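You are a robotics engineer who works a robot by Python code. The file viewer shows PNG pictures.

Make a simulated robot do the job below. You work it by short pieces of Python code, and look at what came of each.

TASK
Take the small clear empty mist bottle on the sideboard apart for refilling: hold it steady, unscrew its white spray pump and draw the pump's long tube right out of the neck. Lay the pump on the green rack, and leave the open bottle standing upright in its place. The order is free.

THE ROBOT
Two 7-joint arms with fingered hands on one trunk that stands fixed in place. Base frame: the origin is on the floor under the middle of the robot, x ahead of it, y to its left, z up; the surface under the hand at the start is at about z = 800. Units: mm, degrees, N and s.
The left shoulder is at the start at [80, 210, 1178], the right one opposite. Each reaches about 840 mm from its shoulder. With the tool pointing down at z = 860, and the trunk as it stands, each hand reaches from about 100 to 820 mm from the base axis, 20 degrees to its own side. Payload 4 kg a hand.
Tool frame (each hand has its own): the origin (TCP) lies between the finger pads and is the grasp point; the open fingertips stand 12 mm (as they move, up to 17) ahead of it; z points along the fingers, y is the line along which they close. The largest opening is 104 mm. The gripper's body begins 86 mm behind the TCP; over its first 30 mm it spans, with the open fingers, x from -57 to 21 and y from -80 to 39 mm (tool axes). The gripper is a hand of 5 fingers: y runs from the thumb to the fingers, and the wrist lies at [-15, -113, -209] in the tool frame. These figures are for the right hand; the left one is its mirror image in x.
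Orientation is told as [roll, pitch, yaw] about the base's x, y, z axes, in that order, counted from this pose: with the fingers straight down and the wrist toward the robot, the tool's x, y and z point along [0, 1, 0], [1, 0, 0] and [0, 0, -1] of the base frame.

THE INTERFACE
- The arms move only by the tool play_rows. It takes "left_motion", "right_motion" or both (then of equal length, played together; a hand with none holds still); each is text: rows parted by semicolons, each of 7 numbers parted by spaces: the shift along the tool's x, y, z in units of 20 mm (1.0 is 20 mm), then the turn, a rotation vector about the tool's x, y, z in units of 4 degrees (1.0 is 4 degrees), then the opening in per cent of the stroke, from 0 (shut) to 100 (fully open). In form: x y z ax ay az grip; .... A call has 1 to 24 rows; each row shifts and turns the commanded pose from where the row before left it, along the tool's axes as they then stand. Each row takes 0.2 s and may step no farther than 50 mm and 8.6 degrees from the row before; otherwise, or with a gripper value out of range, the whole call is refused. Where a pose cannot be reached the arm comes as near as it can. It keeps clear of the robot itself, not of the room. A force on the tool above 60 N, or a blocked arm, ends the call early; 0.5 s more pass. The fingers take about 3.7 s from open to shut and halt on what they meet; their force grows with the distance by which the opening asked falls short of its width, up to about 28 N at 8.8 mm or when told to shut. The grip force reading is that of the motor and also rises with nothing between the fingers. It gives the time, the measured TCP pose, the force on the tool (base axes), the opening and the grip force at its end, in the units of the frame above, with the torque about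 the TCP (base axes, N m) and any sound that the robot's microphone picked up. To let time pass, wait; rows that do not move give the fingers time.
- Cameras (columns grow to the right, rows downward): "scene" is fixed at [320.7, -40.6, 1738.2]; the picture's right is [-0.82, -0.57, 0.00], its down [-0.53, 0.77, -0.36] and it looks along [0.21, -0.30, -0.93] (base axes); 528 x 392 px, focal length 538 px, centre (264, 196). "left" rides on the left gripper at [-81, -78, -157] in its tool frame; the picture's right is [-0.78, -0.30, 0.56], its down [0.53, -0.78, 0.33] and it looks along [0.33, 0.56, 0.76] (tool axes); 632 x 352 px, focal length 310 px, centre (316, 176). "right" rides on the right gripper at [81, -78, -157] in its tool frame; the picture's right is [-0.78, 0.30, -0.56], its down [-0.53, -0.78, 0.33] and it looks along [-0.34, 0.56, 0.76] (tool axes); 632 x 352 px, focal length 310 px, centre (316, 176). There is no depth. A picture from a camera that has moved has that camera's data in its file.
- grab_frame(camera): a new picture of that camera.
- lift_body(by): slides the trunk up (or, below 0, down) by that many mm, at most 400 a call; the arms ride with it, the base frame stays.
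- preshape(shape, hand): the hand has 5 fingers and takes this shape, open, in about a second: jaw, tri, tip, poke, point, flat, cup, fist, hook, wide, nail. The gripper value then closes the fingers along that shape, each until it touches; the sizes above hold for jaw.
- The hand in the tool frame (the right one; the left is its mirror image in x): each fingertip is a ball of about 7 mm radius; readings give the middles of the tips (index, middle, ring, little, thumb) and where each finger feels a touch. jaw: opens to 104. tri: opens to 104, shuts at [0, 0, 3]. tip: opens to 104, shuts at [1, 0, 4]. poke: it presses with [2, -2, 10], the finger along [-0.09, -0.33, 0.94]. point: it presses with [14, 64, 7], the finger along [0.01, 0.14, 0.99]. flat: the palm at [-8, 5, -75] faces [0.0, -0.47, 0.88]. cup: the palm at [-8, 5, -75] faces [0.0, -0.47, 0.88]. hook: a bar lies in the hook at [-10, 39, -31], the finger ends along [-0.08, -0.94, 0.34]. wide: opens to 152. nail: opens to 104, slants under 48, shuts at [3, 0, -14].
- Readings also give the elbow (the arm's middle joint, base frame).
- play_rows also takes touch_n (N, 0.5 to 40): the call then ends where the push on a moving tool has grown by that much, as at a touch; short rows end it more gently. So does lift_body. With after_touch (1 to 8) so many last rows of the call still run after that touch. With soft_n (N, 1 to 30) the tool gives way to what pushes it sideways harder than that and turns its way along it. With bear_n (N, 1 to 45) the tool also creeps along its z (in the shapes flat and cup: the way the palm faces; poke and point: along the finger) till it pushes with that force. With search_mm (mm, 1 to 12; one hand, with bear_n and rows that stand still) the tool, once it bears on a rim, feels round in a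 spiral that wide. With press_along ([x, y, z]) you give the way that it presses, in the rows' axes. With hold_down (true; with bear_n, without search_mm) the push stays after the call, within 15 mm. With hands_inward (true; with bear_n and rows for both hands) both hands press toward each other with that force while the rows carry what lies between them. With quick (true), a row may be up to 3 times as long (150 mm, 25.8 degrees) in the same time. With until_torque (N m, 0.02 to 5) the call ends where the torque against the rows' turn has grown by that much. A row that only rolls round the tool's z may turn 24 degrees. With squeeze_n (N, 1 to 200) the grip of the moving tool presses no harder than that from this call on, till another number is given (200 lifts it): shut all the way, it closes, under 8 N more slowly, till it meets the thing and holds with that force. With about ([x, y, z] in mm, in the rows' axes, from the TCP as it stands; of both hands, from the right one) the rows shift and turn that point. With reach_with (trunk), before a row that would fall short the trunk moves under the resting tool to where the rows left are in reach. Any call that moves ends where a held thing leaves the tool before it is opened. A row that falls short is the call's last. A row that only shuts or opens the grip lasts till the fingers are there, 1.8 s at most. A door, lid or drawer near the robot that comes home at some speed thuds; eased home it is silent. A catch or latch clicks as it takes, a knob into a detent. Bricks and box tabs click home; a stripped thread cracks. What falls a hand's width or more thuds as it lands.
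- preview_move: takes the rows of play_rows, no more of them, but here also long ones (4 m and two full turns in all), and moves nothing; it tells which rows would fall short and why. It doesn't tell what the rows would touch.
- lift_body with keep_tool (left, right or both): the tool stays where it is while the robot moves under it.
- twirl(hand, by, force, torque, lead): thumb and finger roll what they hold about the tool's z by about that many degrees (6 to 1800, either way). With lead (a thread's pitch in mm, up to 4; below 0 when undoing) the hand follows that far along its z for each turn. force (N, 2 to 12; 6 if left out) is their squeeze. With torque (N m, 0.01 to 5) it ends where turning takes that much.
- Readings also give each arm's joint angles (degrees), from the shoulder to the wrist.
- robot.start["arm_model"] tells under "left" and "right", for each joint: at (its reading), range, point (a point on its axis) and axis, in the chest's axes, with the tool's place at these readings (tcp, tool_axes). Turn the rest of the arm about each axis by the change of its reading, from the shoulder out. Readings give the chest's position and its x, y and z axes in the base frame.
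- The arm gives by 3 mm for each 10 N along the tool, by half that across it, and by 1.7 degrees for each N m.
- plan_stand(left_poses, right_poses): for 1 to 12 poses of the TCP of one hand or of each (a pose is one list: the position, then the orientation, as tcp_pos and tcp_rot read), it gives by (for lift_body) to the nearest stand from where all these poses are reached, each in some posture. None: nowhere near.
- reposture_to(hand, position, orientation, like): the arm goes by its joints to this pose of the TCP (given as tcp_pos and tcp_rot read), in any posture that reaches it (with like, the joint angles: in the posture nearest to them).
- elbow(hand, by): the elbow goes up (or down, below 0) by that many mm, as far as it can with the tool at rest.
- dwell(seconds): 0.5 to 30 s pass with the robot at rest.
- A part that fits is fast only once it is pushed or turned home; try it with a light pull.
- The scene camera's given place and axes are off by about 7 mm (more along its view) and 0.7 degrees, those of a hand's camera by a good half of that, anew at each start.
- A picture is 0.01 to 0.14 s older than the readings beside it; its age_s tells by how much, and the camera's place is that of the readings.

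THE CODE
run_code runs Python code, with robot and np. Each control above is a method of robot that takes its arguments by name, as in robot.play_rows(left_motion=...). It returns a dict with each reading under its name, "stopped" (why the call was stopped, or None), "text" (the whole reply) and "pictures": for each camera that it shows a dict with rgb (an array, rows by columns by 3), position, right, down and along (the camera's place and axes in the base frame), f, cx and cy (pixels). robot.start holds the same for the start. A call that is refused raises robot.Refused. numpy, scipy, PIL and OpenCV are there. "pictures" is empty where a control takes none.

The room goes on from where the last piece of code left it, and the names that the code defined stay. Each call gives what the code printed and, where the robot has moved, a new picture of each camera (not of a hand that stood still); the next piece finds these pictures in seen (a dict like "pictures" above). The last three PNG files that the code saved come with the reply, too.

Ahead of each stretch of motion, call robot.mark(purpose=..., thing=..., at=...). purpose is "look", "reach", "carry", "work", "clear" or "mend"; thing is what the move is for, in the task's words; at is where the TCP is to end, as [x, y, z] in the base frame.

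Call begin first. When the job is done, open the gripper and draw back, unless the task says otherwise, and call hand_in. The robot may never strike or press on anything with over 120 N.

Request:
begin()

```text
The code runs in /workdir/runs/start0.
time: 0.0
left_tcp_pos: [477.9, -56.5, 1130.8]
left_tcp_rot: [0.0, 0.2, 0.0]
left_contact_force: [0.2, 0.2, -1.2]
left_ft_torque: [0.06, 0.01, 0.01]
left_gripper_width: 103.8
left_gripper_force: 0.0
left_shape: jaw
left_fingertips: [[-6.1, 57.5, 3.0], [11.9, 58.1, 4.3], [28.2, 60.2, -0.1], [42.8, 57.0, -18.5], [-0.4, -59.0, 1.9]]
left_joint angles: [-55.2, 72.4, 18.6, 86.4, -48.6, -115.4, 6.6]
left_elbow: [233.6, -24.3, 1065.4]
right_tcp_pos: [360.0, -460.8, 1145.7]
right_tcp_rot: [0.1, 0.2, 0.0]
right_contact_force: [0.4, 0.4, -0.3]
right_ft_torque: [-0.03, -0.02, 0.01]
right_gripper_width: 103.6
right_gripper_force: 0.1
right_shape: jaw
right_fingertips: [[6.0, 57.8, 2.9], [-11.6, 58.6, 3.9], [-28.4, 59.5, 0.1], [-41.8, 57.7, -19.0], [-0.2, -59.0, 2.1]]
right_joint angles: [82.2, 75.8, -27.8, 99.4, 76.6, -115.3, 0.4]
right_elbow: [109.8, -498.3, 1087.5]
trunk travel left (down, up): [-553.0, 287.0]
chest position: [1.9, -1.9, 1177.7]
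chest axes: [[1.0, -0.0002, -0.002], [0.0002, 1.0, 0.0021], [0.002, -0.0021, 1.0]]
at 0 s; pictures: scene, right, left
```

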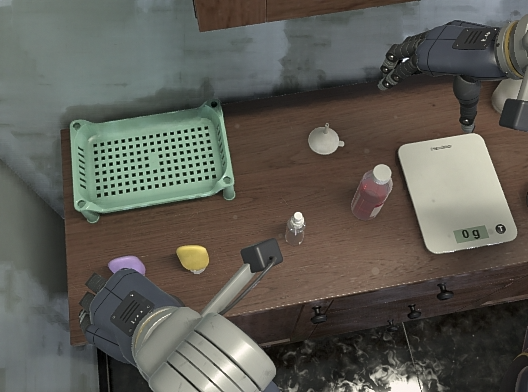

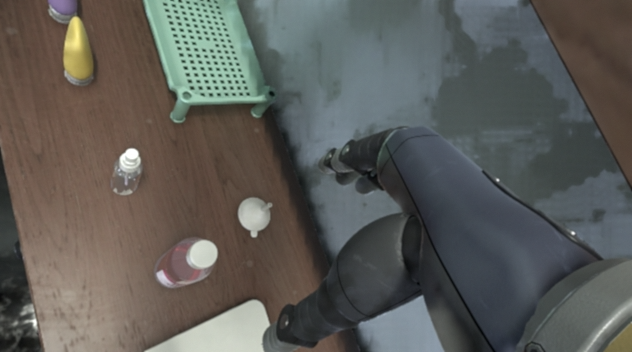

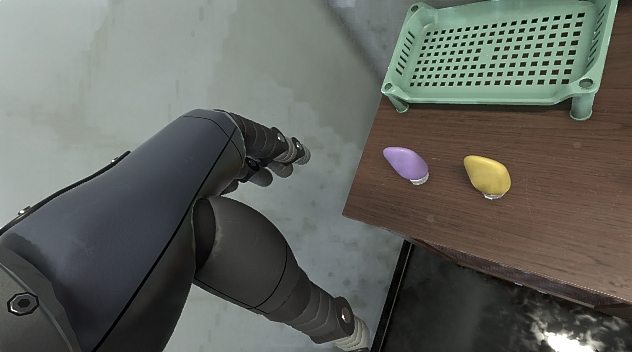

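```python
import numpy as np, cv2, pprint
from PIL import Image
S=robot.start
print(S.keys())
pprint.pprint(S['arm_model'])
for k,p in S['pictures'].items():
    print(k,{a:b for a,b in p.items() if a!='rgb'})
def crop(p,x0,y0,x1,y1,s,name):
    im=Image.fromarray(p['rgb']).crop((x0,y0,x1,y1)).resize(((x1-x0)*s,(y1-y0)*s),Image.BICUBIC); im.save(name)
P0=S['pictures']
crop(P0['scene'],0,0,528,392,3,'a.png')
crop(P0['scene'],270,200,320,255,16,'b.png')
crop(P0['right'],95,140,160,205,14,'c.png')
print([m for m in dir(robot) if not m.startswith('_')])
```

```text
dict_keys(['stopped', 'text', 'time', 'left_tcp_pos', 'left_tcp_rot', 'left_contact_force', 'left_ft_torque', 'left_gripper_width', 'left_gripper_force', 'left_shape', 'left_fingertips', 'left_joint angles', 'left_elbow', 'right_tcp_pos', 'right_tcp_rot', 'right_contact_force', 'right_ft_torque', 'right_gripper_width', 'right_gripper_force', 'right_shape', 'right_fingertips', 'right_joint angles', 'right_elbow', 'trunk travel left (down, up)', 'chest position', 'chest axes', 'pictures', 'arm_model'])
{'left': {'at': [-55.17, 72.43, 18.55, 86.38, -48.56, -115.37, 6.56],
          'axis': [[-0.002, 0.0021, 1.0],
                   [-0.8208, -0.5712, -0.0004],
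                   [-0.5452, 0.7832, 0.2991],
                   [-0.7239, -0.6197, 0.3032],
                   [-0.4564, 0.1006, -0.8841],
                   [-0.0913, -0.9936, -0.0659],
                   [-0.6041, 0.0026, 0.7969]],
          'point': [[77.5, 212.6, 69.8],
                    [77.6, 212.5, -0.2],
                    [126.7, 142.0, -27.1],
                    [232.7, -21.5, -108.0],
                    [266.2, -15.6, -16.0],
                    [359.3, -36.1, 164.3],
                    [401.6, -36.3, 108.6]],
          'range': [[-107.0, 107.0],
                    [-66.0, 124.0],
                    [-147.0, 147.0],
                    [2.0, 147.0],
                    [-164.0, 164.0],
                    [-115.0, 115.0],
                    [-172.0, 172.0]],
          'slides': [False, False, False, False, False, False, False],
          'tcp': [473.4, -51.8, -44.5],
          'tool_axes': [[0.0002, 1.0, -0.0031],
                        [1.0, -0.0002, 0.0029],
                        [0.0029, -0.0031, -1.0]]},
 'right': {'at': [82.21, 75.82, -27.82, 99.4, 76.65, -115.34, 0.42],
           'axis': [[0.002, -0.0021, -1.0],
                    [-0.9908, -0.1356, -0.0017],
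                    [0.1319, -0.9611, -0.2428],
                    [-0.8617, -0.2323, 0.4512],
                    [0.4619, 0.0093, 0.8869],
                    [0.0055, -1.0, 0.0076],
                    [0.604, -0.0027, -0.797]],
           'point': [[77.5, -207.4, 70.7],
                     [77.6, -207.5, 0.7],
                     [89.5, -294.0, -21.2],
                     [107.4, -492.9, -89.3],
                     [147.6, -472.5, -2.2],
                     [241.8, -470.6, 178.7],
                     [284.1, -470.8, 122.9]],
           'range': [[-107.0, 107.0],
                     [-66.0, 124.0],
                     [-147.0, 147.0],
                     [2.0, 147.0],
                     [-164.0, 164.0],
                     [-115.0, 115.0],
                     [-172.0, 172.0]],
           'slides': [False, False, False, False, False, False, False],
           'tcp': [355.8, -456.3, -30.2],
           'tool_axes': [[0.0003, 1.0, -0.0032],
                         [1.0, -0.0003, 0.0027],
                         [0.0027, -0.0032, -1.0]]}}
scene {'position': array([ 320.7,  -40.6, 1738.2]), 'right': array([-0.8225, -0.5687,  0.    ]), 'down': array([-0.5295,  0.7659, -0.3647]), 'along': array([ 0.2074, -0.3   , -0.9311]), 'f': 538.5, 'cx': 264.0, 'cy': 196.0, 'age_s': 0.095}
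right {'position': array([ 281.1, -380.7, 1302.5]), 'right': array([ 0.2974, -0.7762,  0.556 ]), 'down': array([-0.7766, -0.5354, -0.332 ]), 'along': array([ 0.5553, -0.3332, -0.762 ]), 'f': 310.4, 'cx': 316.0, 'cy': 176.0, 'age_s': 0.035}
left {'position': array([ 398.3, -137.5, 1285.8]), 'right': array([-0.2975, -0.7752, -0.5573]), 'down': array([-0.7767,  0.536 , -0.3309]), 'along': array([ 0.5552,  0.3344, -0.7616]), 'f': 310.4, 'cx': 316.0, 'cy': 176.0, 'age_s': 0.026}
['Refused', 'start']
at 0 s; pictures: a.png, b.png, c.png
```

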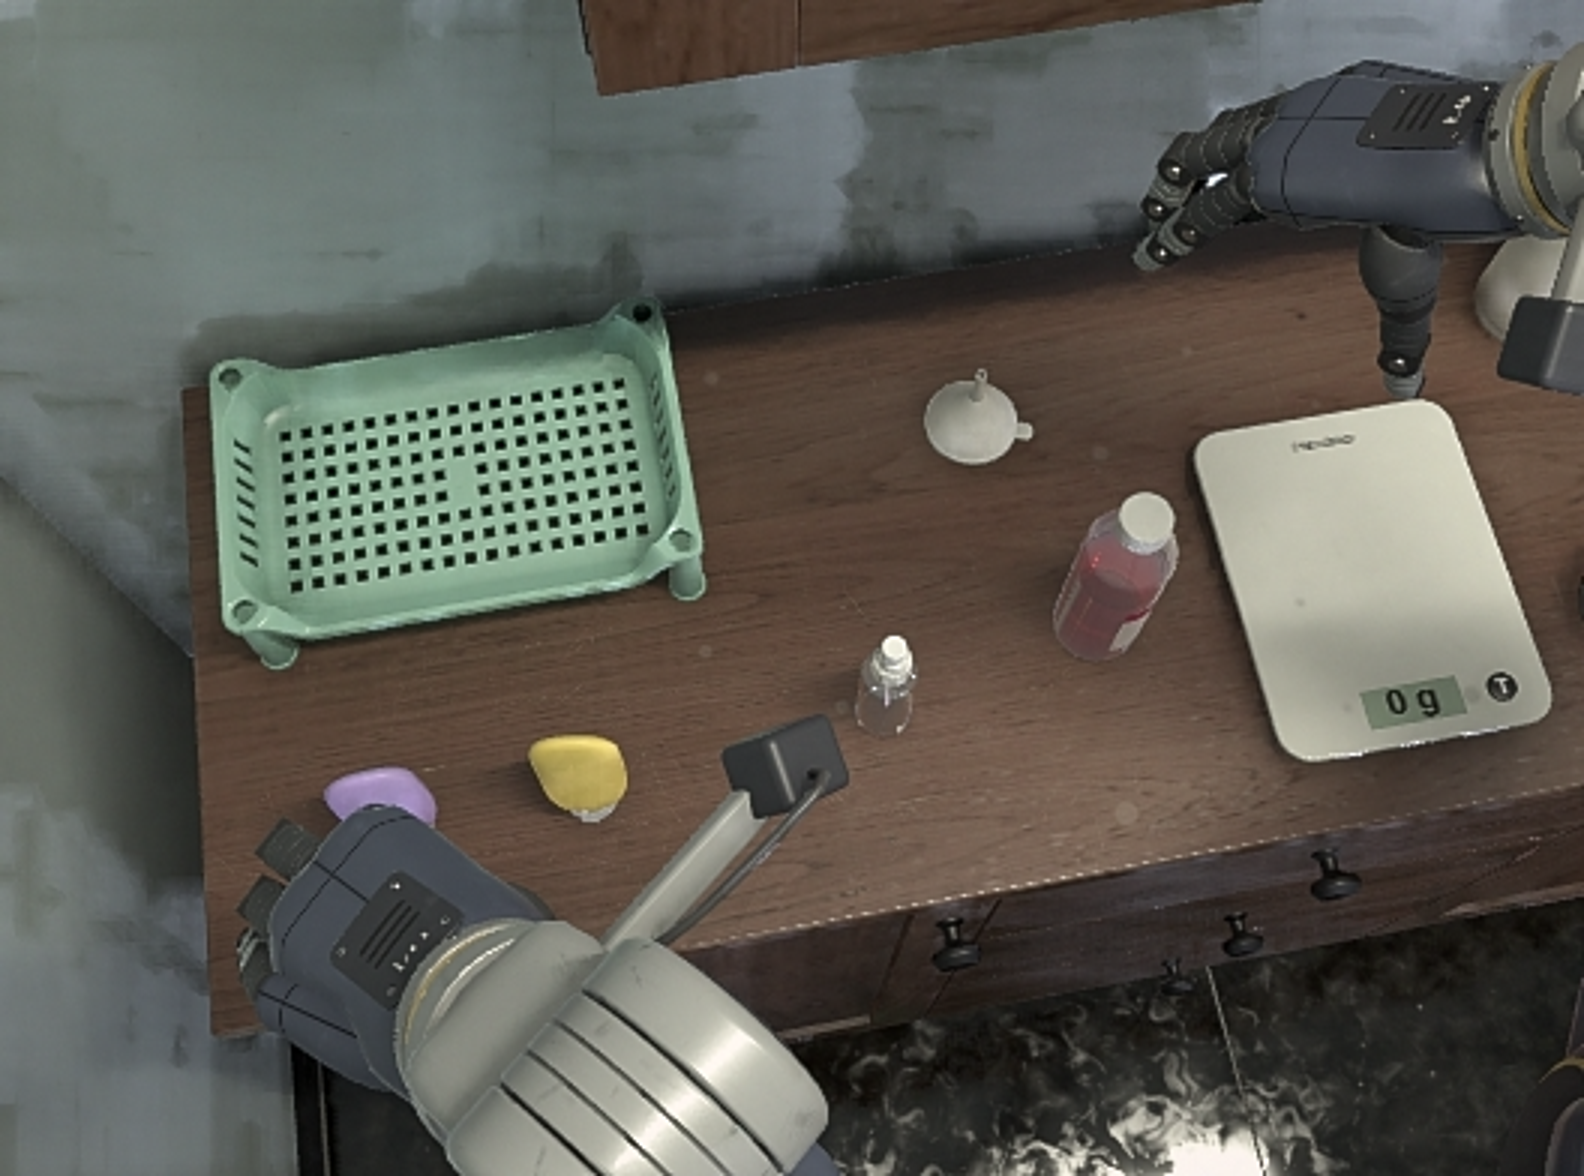

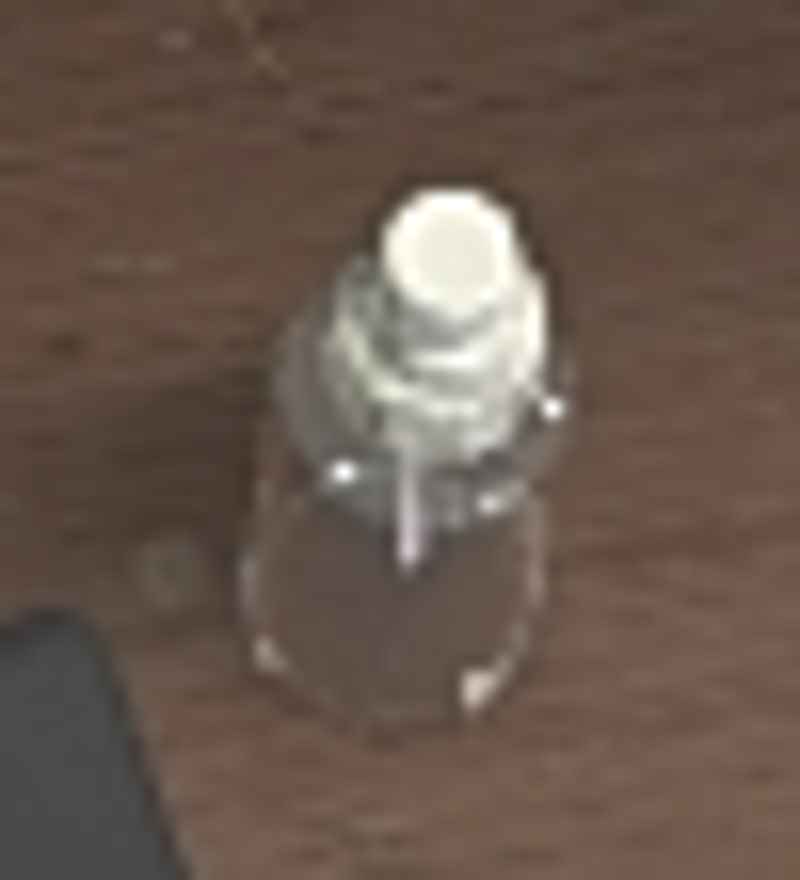

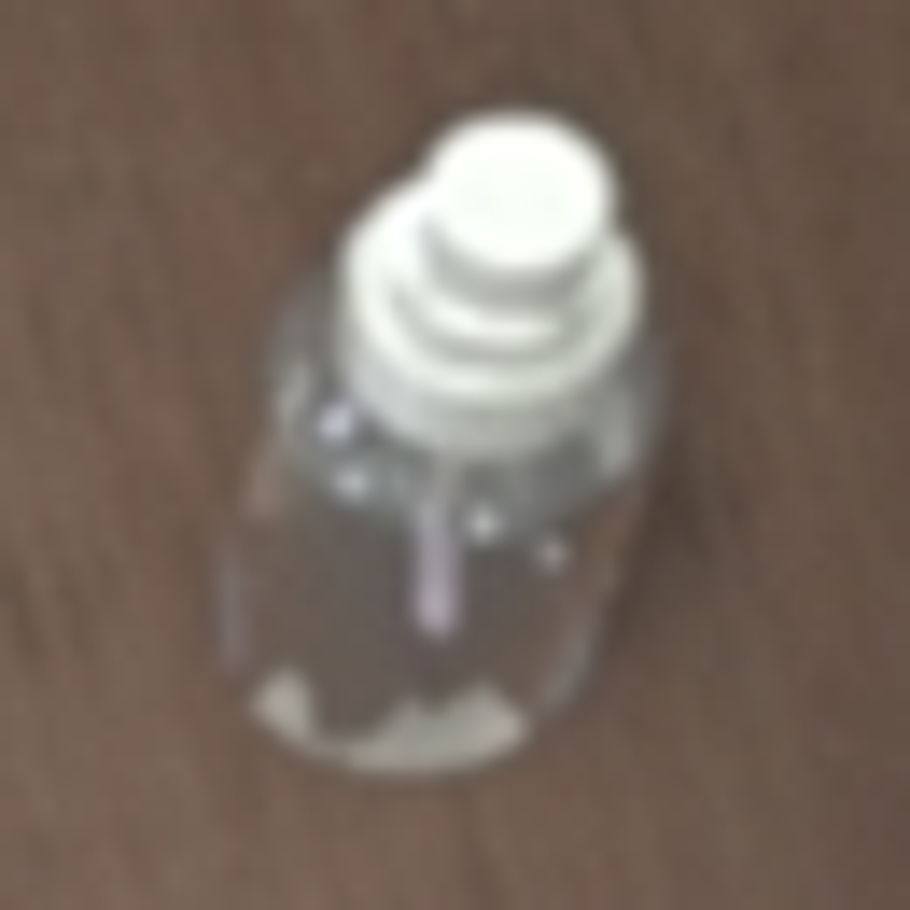

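```python
def ray(p,u,v):
    d=np.array(p['along'])+np.array(p['right'])*(u-p['cx'])/p['f']+np.array(p['down'])*(v-p['cy'])/p['f']
    return np.array(p['position'],float),d/np.linalg.norm(d)
def onz(p,u,v,z):
    o,d=ray(p,u,v); return o+d*(z-o[2])/d[2]
def tri(*obs):
    A=np.zeros((3,3));b=np.zeros(3)
    rs=[ray(*o) for o in obs]
    for o,d in rs:
        M=np.eye(3)-np.outer(d,d);A+=M;b+=M@o
    x=np.linalg.solve(A,b)
    return x.round(1),[round(float(np.linalg.norm(np.cross(x-o,d))),1) for o,d in rs]
def proj(p,X):
    d=np.array(X,float)-p['position']; z=d@p['along']
    return np.stack([p['cx']+p['f']*(d@p['right'])/z,p['cy']+p['f']*(d@p['down'])/z],-1)
np.set_printoptions(suppress=True,precision=2,linewidth=160)
sc,rc,lc=P0['scene'],P0['right'],P0['left']
print('pump top',tri((sc,298.06,215.4),(rc,132.1,153.6)))
print('base',tri((sc,294.5,237.2),(rc,124.1,184.3)))
print('red cap',tri((sc,1147/3,517/3),(rc,203,253)))
crop(rc,0,0,316,352,4,'a.png')
crop(lc,316,0,632,260,4,'b.png')
crop(sc,50,90,260,290,6,'c.png')
```

```text
pump top (array([ 444.3, -316.8,  896.5]), [2.4, 2.4])
base (array([ 444.3, -316.9,  774.8]), [3.0, 3.0])
red cap (array([ 366.7, -442.8,  939.3]), [2.9, 2.9])
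at 0 s; pictures: a.png, b.png, c.png
```

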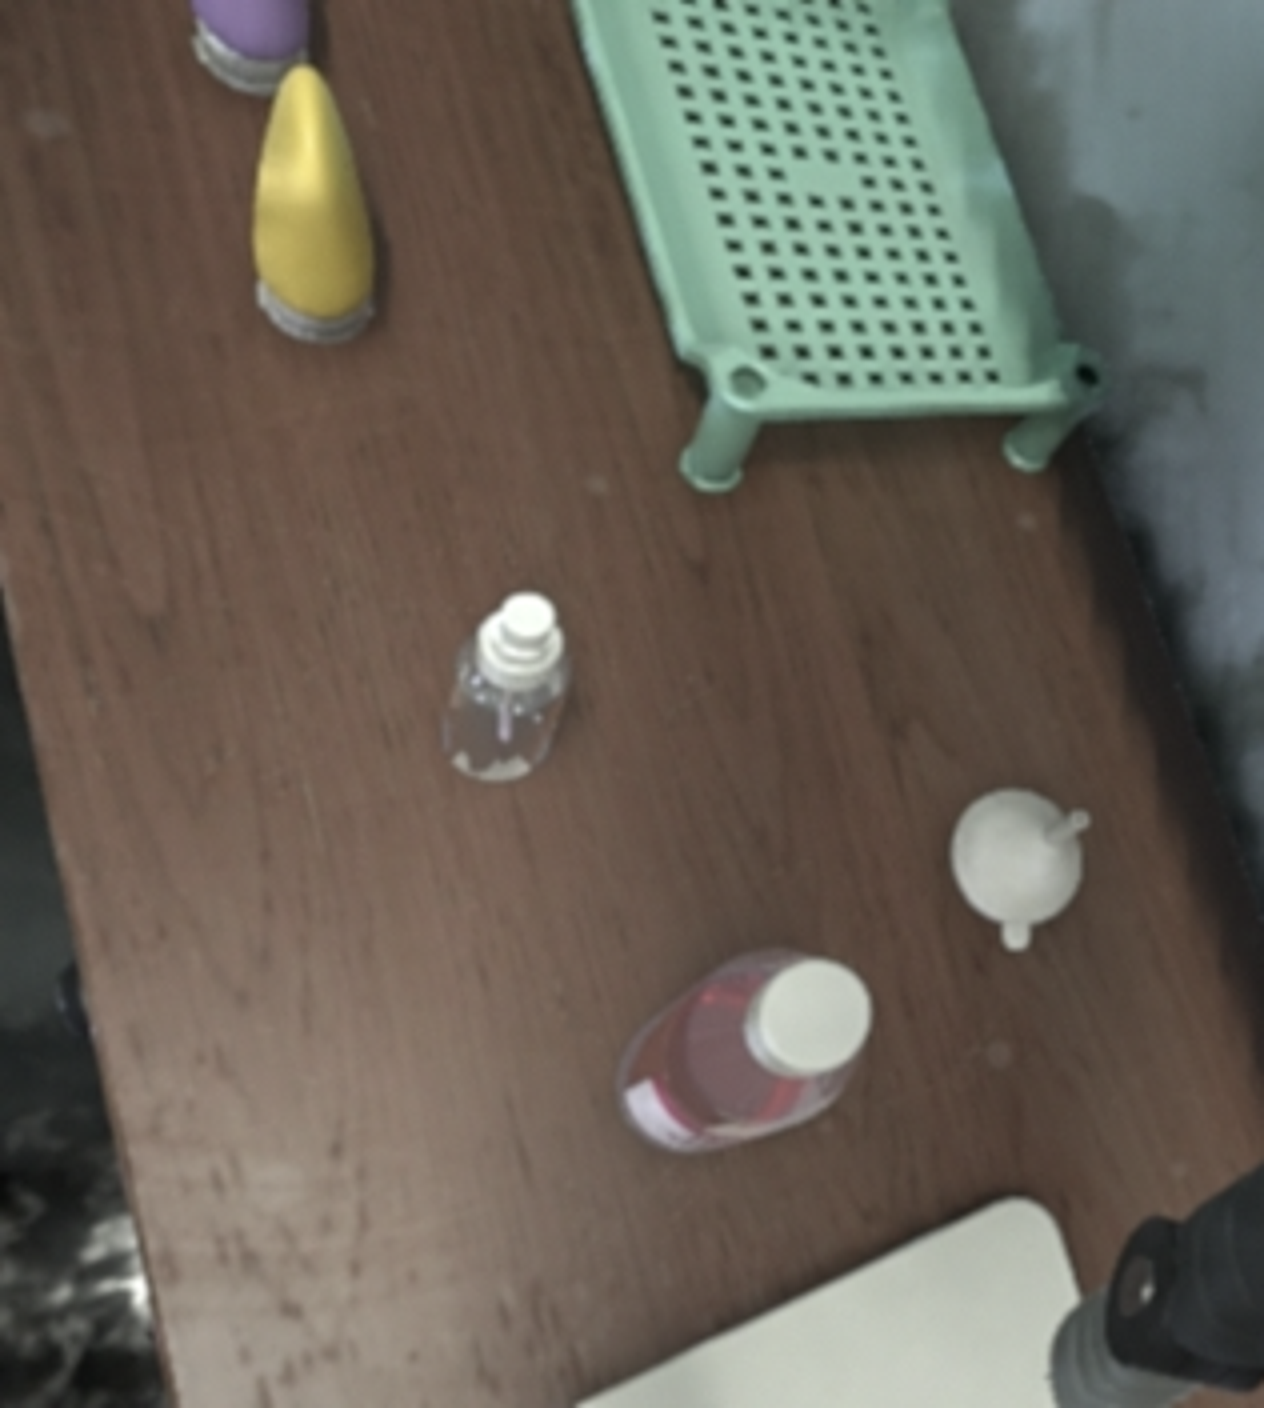

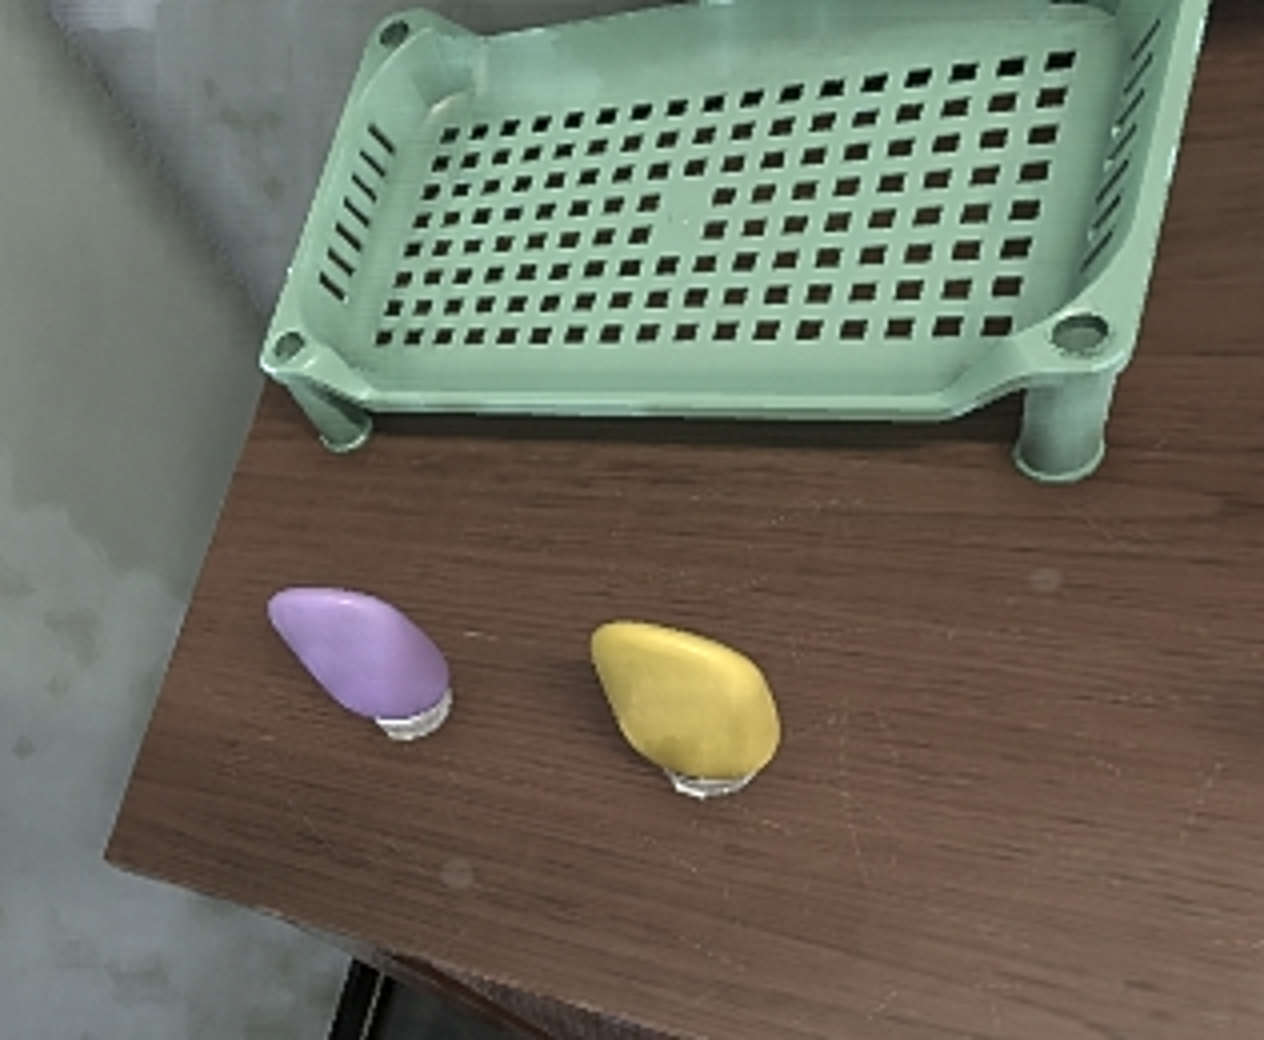

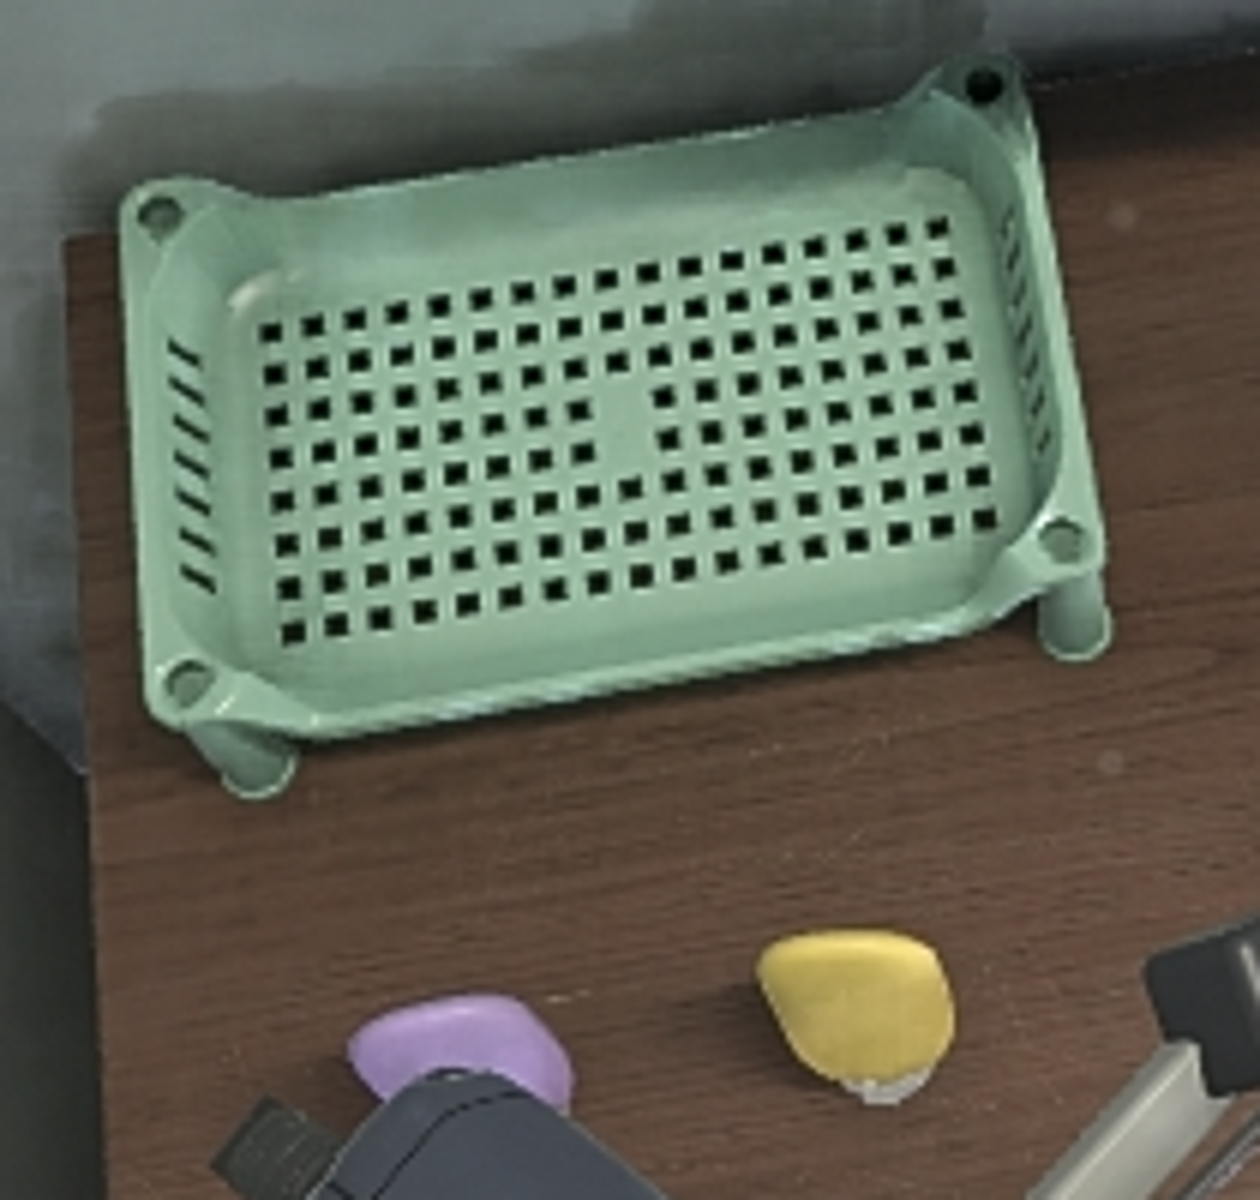

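```python
from scipy.optimize import least_squares
from scipy.spatial.transform import Rotation as Rot
from scipy.ndimage import map_coordinates
def cs(x,y): return (50+x/6,90+y/6)
def cl(x,y): return (316+x/4,y/4)
def cr(x,y): return (x/4,y/4)
def holes(p,ij,uv,valid):
    H,_=cv2.findHomography(np.array(ij,float),np.array(uv,float))
    g=p['rgb'].astype(float)[...,1]; out={}
    for it in range(3):
        out={}
        for i in range(17):
            for j in range(8):
                if (i==8 and j in(3,4)) or not valid(i,j): continue
                a=np.linspace(-.45,.45,13); G=np.stack(np.meshgrid(a+i,a+j),-1).reshape(-1,1,2)
                q=cv2.perspectiveTransform(G,H).reshape(-1,2)
                if q[:,1].min()<1: continue
                v=map_coordinates(g,[q[:,1]-.5,q[:,0]-.5],order=1); w=np.clip(np.percentile(v,60)-v-10,0,None)
                out[(i,j)]=(q*w[:,None]).sum(0)/w.sum()
        H,_=cv2.findHomography(np.array(list(out.keys()),float),np.array(list(out.values())))
    e=cv2.perspectiveTransform(np.array(list(out.keys()),float).reshape(-1,1,2),H).reshape(-1,2)-np.array(list(out.values()))
    print('rms',np.sqrt((e**2).mean()))
    return H
Hs=holes(sc,[(0,0),(16,0),(0,7),(16,7)],[cs(271,332),cs(938,227),cs(293,632),cs(984,519)],lambda i,j:True)
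Hl=holes(lc,[(0,0),(16,0),(0,7),(16,7)],[cl(450,134),cl(1060,61),cl(384,337),cl(997,325)],lambda i,j:True)
Hr=holes(rc,[(15,0),(15,7),(2,7),(2,0)],[cr(984,351),cr(768,352),cr(661,17),cr(872,30)],lambda i,j:2<=i<=15)
def hp(H,i,j): return tuple(cv2.perspectiveTransform(np.array([[[i,j]]],float),H)[0,0])
obs={}
for i,j in [(2,0),(2,7),(15,0),(15,7),(8,3.5)]:
    obs[f'h{i}_{j}']={'scene':hp(Hs,i,j),'left':hp(Hl,i,j),'right':hp(Hr,i,j)}
obs['postFR']={'scene':cs(1064,539),'left':cl(1080,332),'right':cr(748,380)}
obs['postFL']={'scene':cs(186,682),'left':cl(288,346)}
obs['postBL']={'scene':cs(159,217),'left':cl(394,33)}
obs['postBR']={'scene':cs(984,86),'right':cr(1086,376)}
obs['footFR']={'scene':cs(1075,628),'left':cl(1059,455),'right':cr(712,467)}
obs['pumptop']={'scene':(298.06,215.4),'right':(132.1,153.6)}
obs['redcap']={'scene':(1147/3,517/3),'right':cr(816,1012)}
obs['funtip']={'scene':(981/3,374/3),'right':cr(1081,820)}
obs['funnel']={'scene':(971/3,421/3),'right':cr(1016,857)}
obs['cornerFL']={'scene':(212/3,1034/3),'left':cl(104,857)}
for k,o in obs.items(): print(k,tri(*[(P0[c],*uv) for c,uv in o.items()]))
```

```text
rms 0.05576489608015824
rms 0.05812064510355857
rms 0.6187217708509807
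h2_0 (array([ 818.3, -257.2,  841.8]), [4.8, 3.4, 1.5])
h2_7 (array([ 757.4, -188. ,  823. ]), [5.1, 5.0, 1.3])
h15_0 (array([ 705.8, -383.6,  827.2]), [6.4, 5.0, 2.5])
h15_7 (array([ 634.3, -311.2,  824.8]), [6.5, 4.7, 2.1])
h8_3.5 (array([ 733.7, -279.9,  829.1]), [5.1, 5.0, 1.6])
postFR (array([ 588.9, -316.6,  863.9]), [6.1, 5.4, 1.7])
postFL (array([ 765.8, -133.4,  871.9]), [4.3, 4.3])
postBL (array([ 865.8, -240. ,  882. ]), [4.3, 4.3])
postBR (array([ 701.4, -425.8,  858.1]), [3.0, 3.0])
footFR (array([ 590.3, -317.2,  789.3]), [6.2, 4.4, 1.8])
pumptop (array([ 444.3, -316.8,  896.5]), [2.4, 2.4])
redcap (array([ 367.2, -443.8,  938. ]), [3.3, 3.3])
funtip (array([ 506.4, -517.1,  847. ]), [4.2, 4.2])
funnel (array([ 506.2, -517. ,  782. ]), [3.5, 3.5])
cornerFL (array([656.7,  65.8, 774.7]), [3.3, 3.3])
at 0 s; pictures: none, as the robot has not moved
```

```python
Hr=holes(rc,[(15,0),(15,7),(2,7),(2,0)],[cr(984,351),cr(768,352),cr(661,17),cr(879,52)],lambda i,j:2<=i<=15)
for i,j in [(2,0),(2,7),(15,0),(15,7),(8,3.5)]:
    obs[f'h{i}_{j}']={'scene':hp(Hs,i,j),'left':hp(Hl,i,j),'right':hp(Hr,i,j)}
obs['base']={'scene':(294.5,237.2),'right':(124.1,184.3)}
VIEWS={'scene':('scene',sc),'left':('left',lc),'right':('right',rc)}
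def corr(p,e):
    M=np.stack([p['right'],p['down'],p['along']],1); M2=M@Rot.from_rotvec(np.radians(e[3:6])).as_matrix()
    q=dict(p); q['position']=p['position']+M@e[:3]; q['right'],q['down'],q['along']=M2.T; return q
CN=['scene','left','right']
def BA(extra=None,verbose=True):
    names=list(obs); X0=np.array([tri(*[(VIEWS[c][1],*uv) for c,uv in obs[k].items()])[0] for k in names])
    def f(x):
        E={c:x[6*i:6*i+6] for i,c in enumerate(CN)}; X=dict(zip(names,x[18:].reshape(-1,3)))
        V={k:corr(p,E[c]) for k,(c,p) in VIEWS.items()}
        r=[E['scene']/[4,4,7,.4,.4,.4],E['left']/[2.3,2.3,4,.23,.23,.23],E['right']/[2.3,2.3,4,.23,.23,.23]]
        for k in names:
            s=.12 if k[0]=='h' else (1 if k in('base','footFR','cornerFL') else .4)
            for c,uv in obs[k].items(): r.append((proj(V[c],X[k])-uv)/s)
        hz=np.array([X[k][2] for k in names if k[0]=='h']); r.append((hz-hz.mean())/.5)
        hz=np.array([X[k][2] for k in names if k[:4]=='post']); r.append((hz-hz.mean())/.5)
        hz=np.array([X['footFR'][2]-2,X['funnel'][2]-2,X['cornerFL'][2],X['base'][2]-2]); r.append((hz-hz.mean())/2)
        if extra: r+=extra(E,V,X)
        return np.concatenate(r)
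    s=least_squares(f,np.r_[np.zeros(18),X0.ravel()]); x=s.x
    sd=np.sqrt(np.diag(np.linalg.inv(s.jac.T@s.jac)))
    E={c:x[6*i:6*i+6] for i,c in enumerate(CN)}; X=dict(zip(names,x[18:].reshape(-1,3)))
    if verbose:
        print('cost',s.cost,E)
        for k,d in zip(names,sd[18:].reshape(-1,3)): print(k,X[k],d)
    return E,X
E,X=BA()
def Rof(rpy): return Rot.from_euler('xyz',rpy,degrees=True).as_matrix()@np.array([[0,1,0],[1,0,0],[0,0,-1.]]).T
def rpyof(R): return Rot.from_matrix(R@np.array([[0,1,0],[1,0,0],[0,0,-1.]])).as_euler('xyz',degrees=True)
def tips(r,h): return np.array(r[h+'_tcp_pos'])+np.array(r[h+'_fingertips'])@Rof(r[h+'_tcp_rot']).T
def show(p,box,s,name,pts=(),lines=()):
    x0,y0,x1,y1=box
    im=np.array(Image.fromarray(p['rgb']).crop(box).resize(((x1-x0)*s,(y1-y0)*s),Image.BICUBIC))
    for P in pts:
        u=(proj(p,P[:3])-[x0,y0])*s
        rad=2 if len(P)==3 else int(P[3]*p['f']*s/((np.array(P[:3])-p['position'])@p['along']))
        cv2.circle(im,tuple(int(a) for a in u),rad,(255,0,0),1)
    for L in lines:
        u=(proj(p,np.array(L))-[x0,y0])*s; cv2.polylines(im,[u.round().astype(np.int32)],False,(255,0,0),1)
    Image.fromarray(im).save(name)
show(corr(sc,E['scene']),(360,20,528,150),8,'a.png',[np.r_[t,7] for t in tips(S,'right')])
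show(corr(rc,E['right']),(230,120,430,352),5,'b.png',[np.r_[t,7] for t in tips(S,'right')])
show(corr(lc,E['left']),(200,120,400,352),5,'c.png',[np.r_[t,7] for t in tips(S,'left')])
```

```text
rms 0.05037769065132602
cost 6.456797175855193 {'scene': array([ 0.57, -2.58, -0.36,  0.3 ,  0.05, -0.26]), 'left': array([ 0.75,  1.95,  2.84, -0.02, -0.05,  0.02]), 'right': array([ 1.09, -1.18, -1.7 ,  0.01, -0.06,  0.2 ])}
h2_0 [ 828.56 -261.7   828.35] [6.7  2.3  6.68]
h2_7 [ 755.36 -188.83  828.12] [5.83 2.31 6.63]
h15_0 [ 707.02 -383.93  828.47] [5.32 2.65 6.64]
h15_7 [ 633.77 -311.05  828.3 ] [4.5  2.18 6.56]
h8_3.5 [ 735.88 -281.67  828.28] [5.61 2.21 6.62]
postFR [ 589.83 -317.24  865.79] [4.01 2.15 6.14]
postFL [ 770.48 -135.58  865.73] [5.94 2.58 6.17]
postBL [ 880.65 -245.58  865.81] [7.24 2.39 6.17]
postBR [ 700.55 -426.97  865.68] [5.23 2.96 6.17]
footFR [ 590.03 -317.44  793.37] [4.4  2.44 7.54]
pumptop [ 443.14 -318.4   909.83] [2.71 2.02 5.63]
redcap [ 366.98 -441.75  954.67] [2.34 2.87 5.8 ]
funtip [ 506.44 -517.26  855.86] [3.65 3.91 7.19]
funnel [ 505.47 -516.25  793.87] [3.66 3.91 7.7 ]
cornerFL [649.6   59.   791.44] [5.15 4.45 7.74]
base [ 442.73 -318.39  793.49] [3.16 2.4  7.66]
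at 0 s; pictures: a.png, b.png, c.png
```

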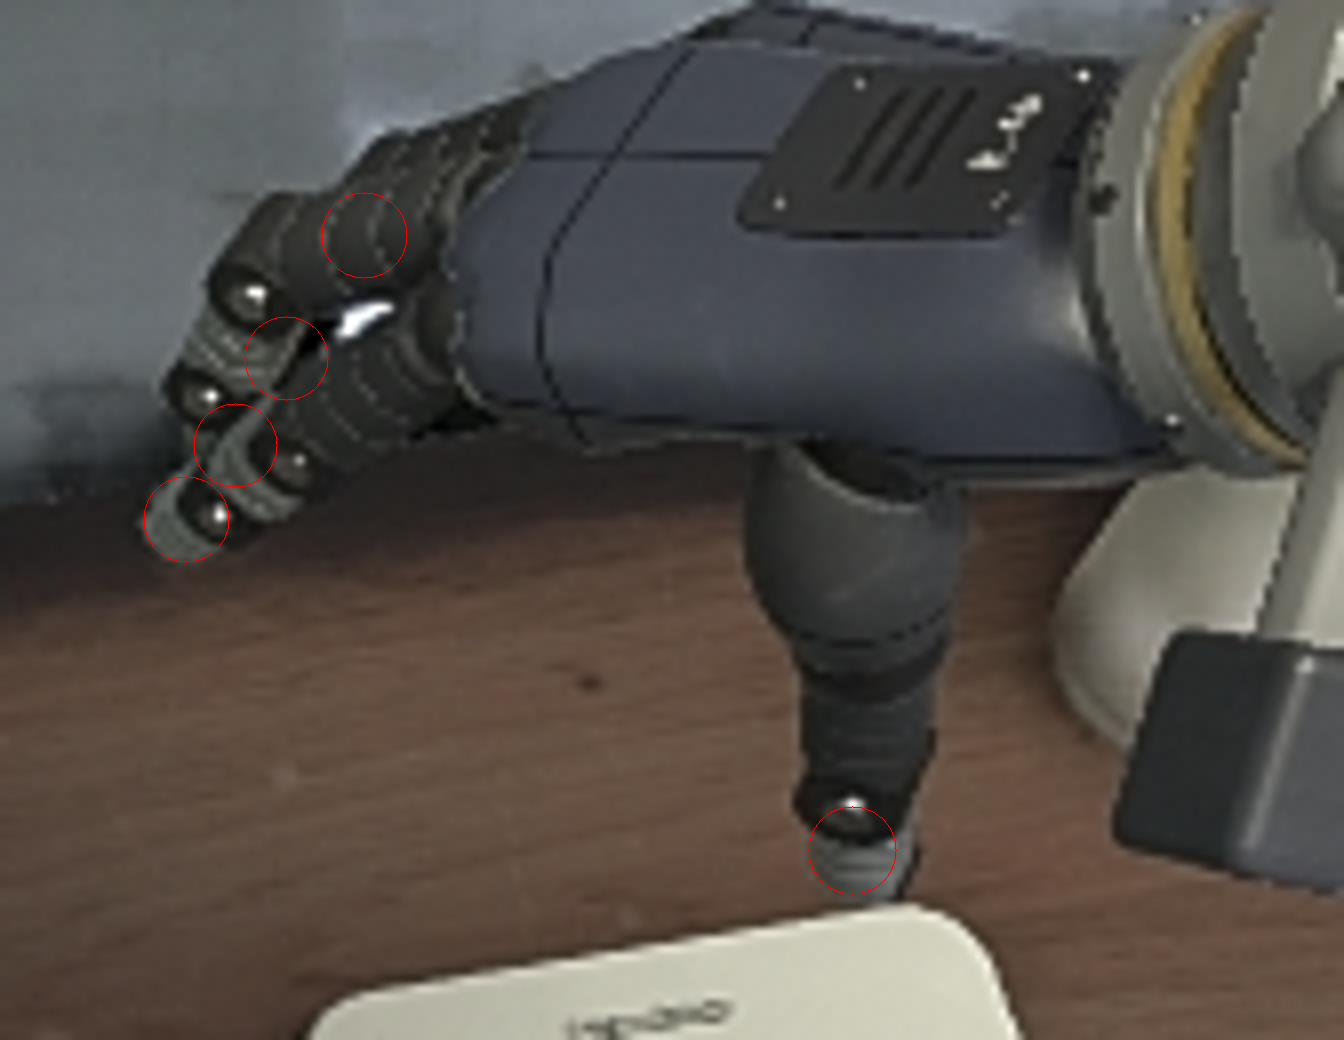

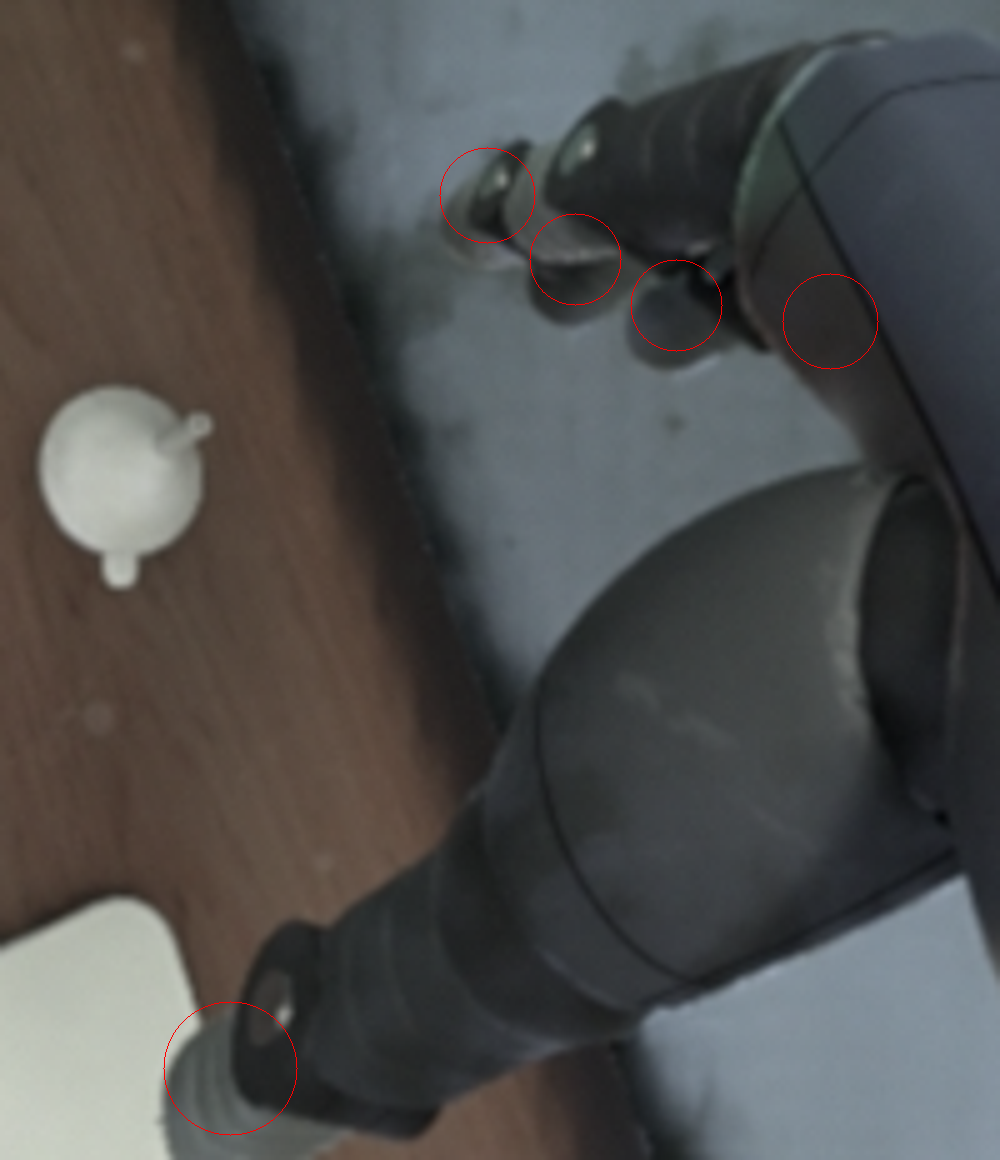

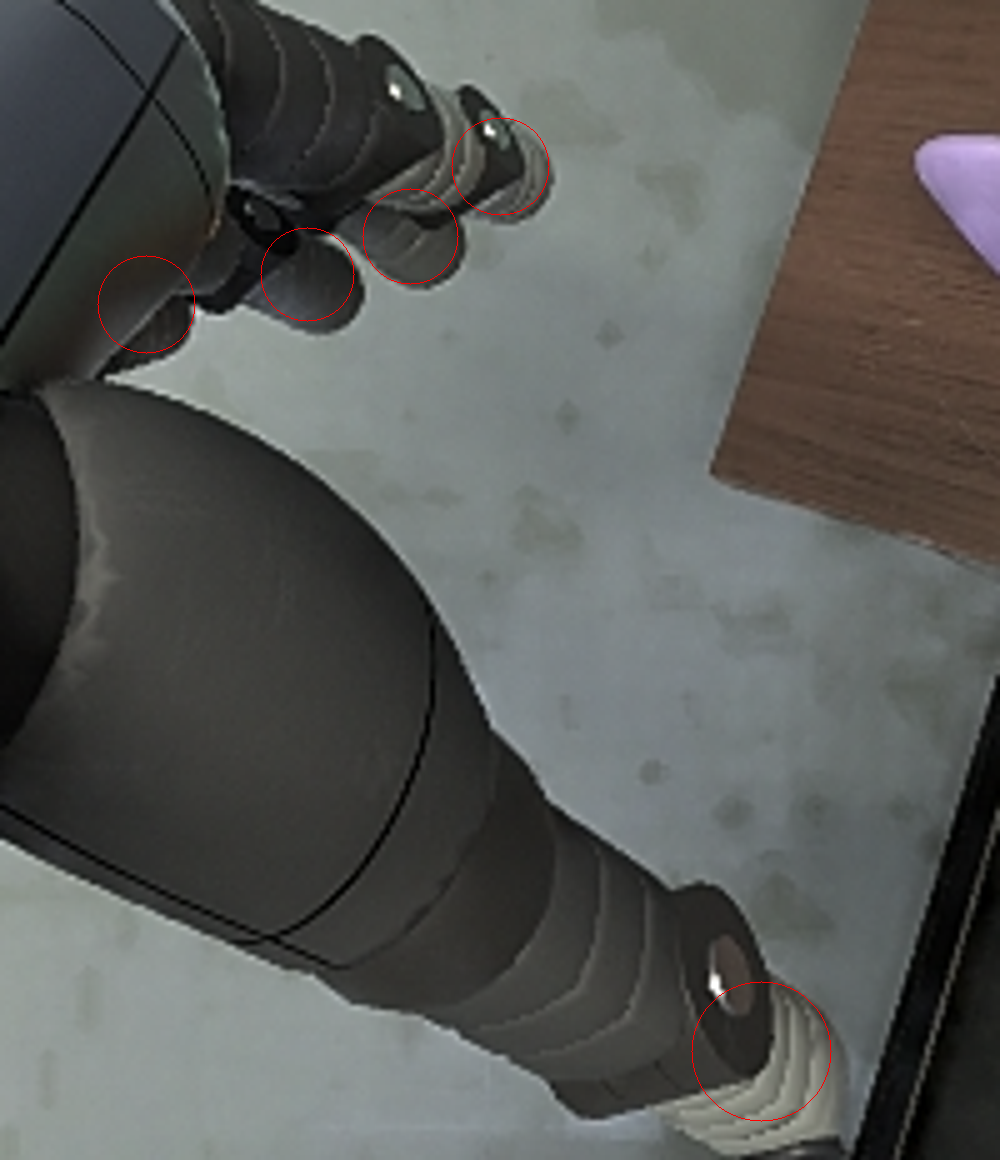

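```python
def ex(E,V,X): return [np.array([(X['cornerFL'][2]-800)/5])]
E,X=BA(ex)
SC,RC,LC=corr(sc,E['scene']),corr(rc,E['right']),corr(lc,E['left'])
ZT=797
def plane(p,a,b):
    o,d1=ray(p,*a);_,d2=ray(p,*b);n=np.cross(d1,d2);return n,n@o
n,c=plane(RC,(502,0),(632,190))
for uv in [(200,31.5),(420,0)]:
    o,d=ray(SC,*uv); P=o+d*(c-n@o)/(n@d); print('cab',P,P[0]-P[1])
for uv in [(670/3,312/3),(1130/3,245/3),(700/3,945/3),(1580/3,782/3)]:
    P=onz(SC,*uv,ZT); print(P,P[0]-P[1])
print('yellow base',onz(RC,*cr(316,292),ZT),onz(LC,*cl(712,755),ZT), 'purple',onz(LC,*cl(415,708),ZT))
print('yellow top',tri((SC,*cs(855,945)),(LC,*cl(675,645))))
# ortho map
xs=np.arange(1000,50,-1.);ys=np.arange(200,-900,-1.)
G=np.stack(np.meshgrid(xs,ys,indexing='ij'),-1);G=np.concatenate([G,np.full(G.shape[:2]+(1,),ZT)],-1)
uv=proj(SC,G).astype(np.float32)-.5
m=cv2.remap(sc['rgb'],uv[...,0],uv[...,1],cv2.INTER_CUBIC)
for x in range(100,1000,100): cv2.line(m,(0,1000-x),(1100,1000-x),(255,255,0),1);cv2.putText(m,str(x),(2,998-x),0,.5,(255,255,0))
for y in range(-800,200,100): cv2.line(m,(200-y,0),(200-y,950),(255,255,0),1);cv2.putText(m,str(y),(202-y,12),0,.5,(255,255,0))
Image.fromarray(m).save('a.png')
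def circ(c,z,r): 
    t=np.linspace(0,2*np.pi,50); return np.stack([c[0]+r*np.cos(t),c[1]+r*np.sin(t),0*t+z],1)
B=X['pumptop'].copy()
prof=[(0,7),(-20,12),(-34,12),(-45,17.5),(-117,17.5)]
show(RC,(95,140,160,205),14,'b.png',lines=[circ(B,B[2]+dz,r) for dz,r in prof])
show(SC,(270,200,320,255),16,'c.png',lines=[circ(B,B[2]+dz,r) for dz,r in prof])
```

```text
cost 6.890597181666803 {'scene': array([ 0.9 , -2.82,  1.93,  0.3 ,  0.1 , -0.26]), 'left': array([ 0.86,  1.84,  1.17, -0.02, -0.03,  0.03]), 'right': array([ 0.95, -1.77, -2.61,  0.03, -0.07,  0.21])}
h2_0 [ 824.22 -261.62  833.11] [4.79 2.29 4.28]
h2_7 [ 751.64 -189.32  832.84] [4.22 2.24 4.25]
h15_0 [ 703.66 -382.92  833.21] [3.89 2.41 4.24]
h15_7 [ 631.01 -310.62  832.98] [3.36 2.12 4.19]
h8_3.5 [ 732.3  -281.45  833.  ] [4.07 2.19 4.23]
postFR [ 587.44 -316.76  870.13] [3.07 2.08 3.98]
postFL [ 766.71 -136.47  870.08] [4.33 2.38 4.02]
postBL [ 876.   -245.66  870.16] [5.21 2.38 4.02]
postBR [ 697.3  -425.66  870.03] [3.88 2.59 4.01]
footFR [ 587.39 -316.83  798.89] [3.34 2.34 4.62]
pumptop [ 441.93 -317.95  913.63] [2.38 1.96 3.86]
redcap [ 366.3  -440.38  958.32] [2.22 2.46 4.25]
funtip [ 504.55 -515.15  860.6 ] [3.02 3.16 5.03]
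funnel [ 503.46 -514.01  799.51] [2.94 3.06 4.72]
cornerFL [646.31  56.39 797.46] [3.72 3.44 4.19]
base [ 441.3  -317.91  799.09] [2.74 2.33 4.71]
cab [ 601.27 -323.87 1250.64] 925.147476905976
cab [ 417.77 -479.39 1275.21] 897.1665106168057
[ 714.39 -469.4   797.  ] 1183.787796929827
[ 487.84 -692.58  797.  ] 1180.4232189751488
[ 450.07 -140.72  797.  ] 590.7931475847217
[  74.73 -520.27  797.  ] 595.0018975532811
yellow base [ 559.62 -171.65  797.  ] [ 553.98 -175.63  797.  ] purple [629.69 -96.93 797.  ]
yellow top (array([ 549.4, -176.8,  913.6]), [0.6, 0.6])
at 0 s; pictures: a.png, b.png, c.png
```

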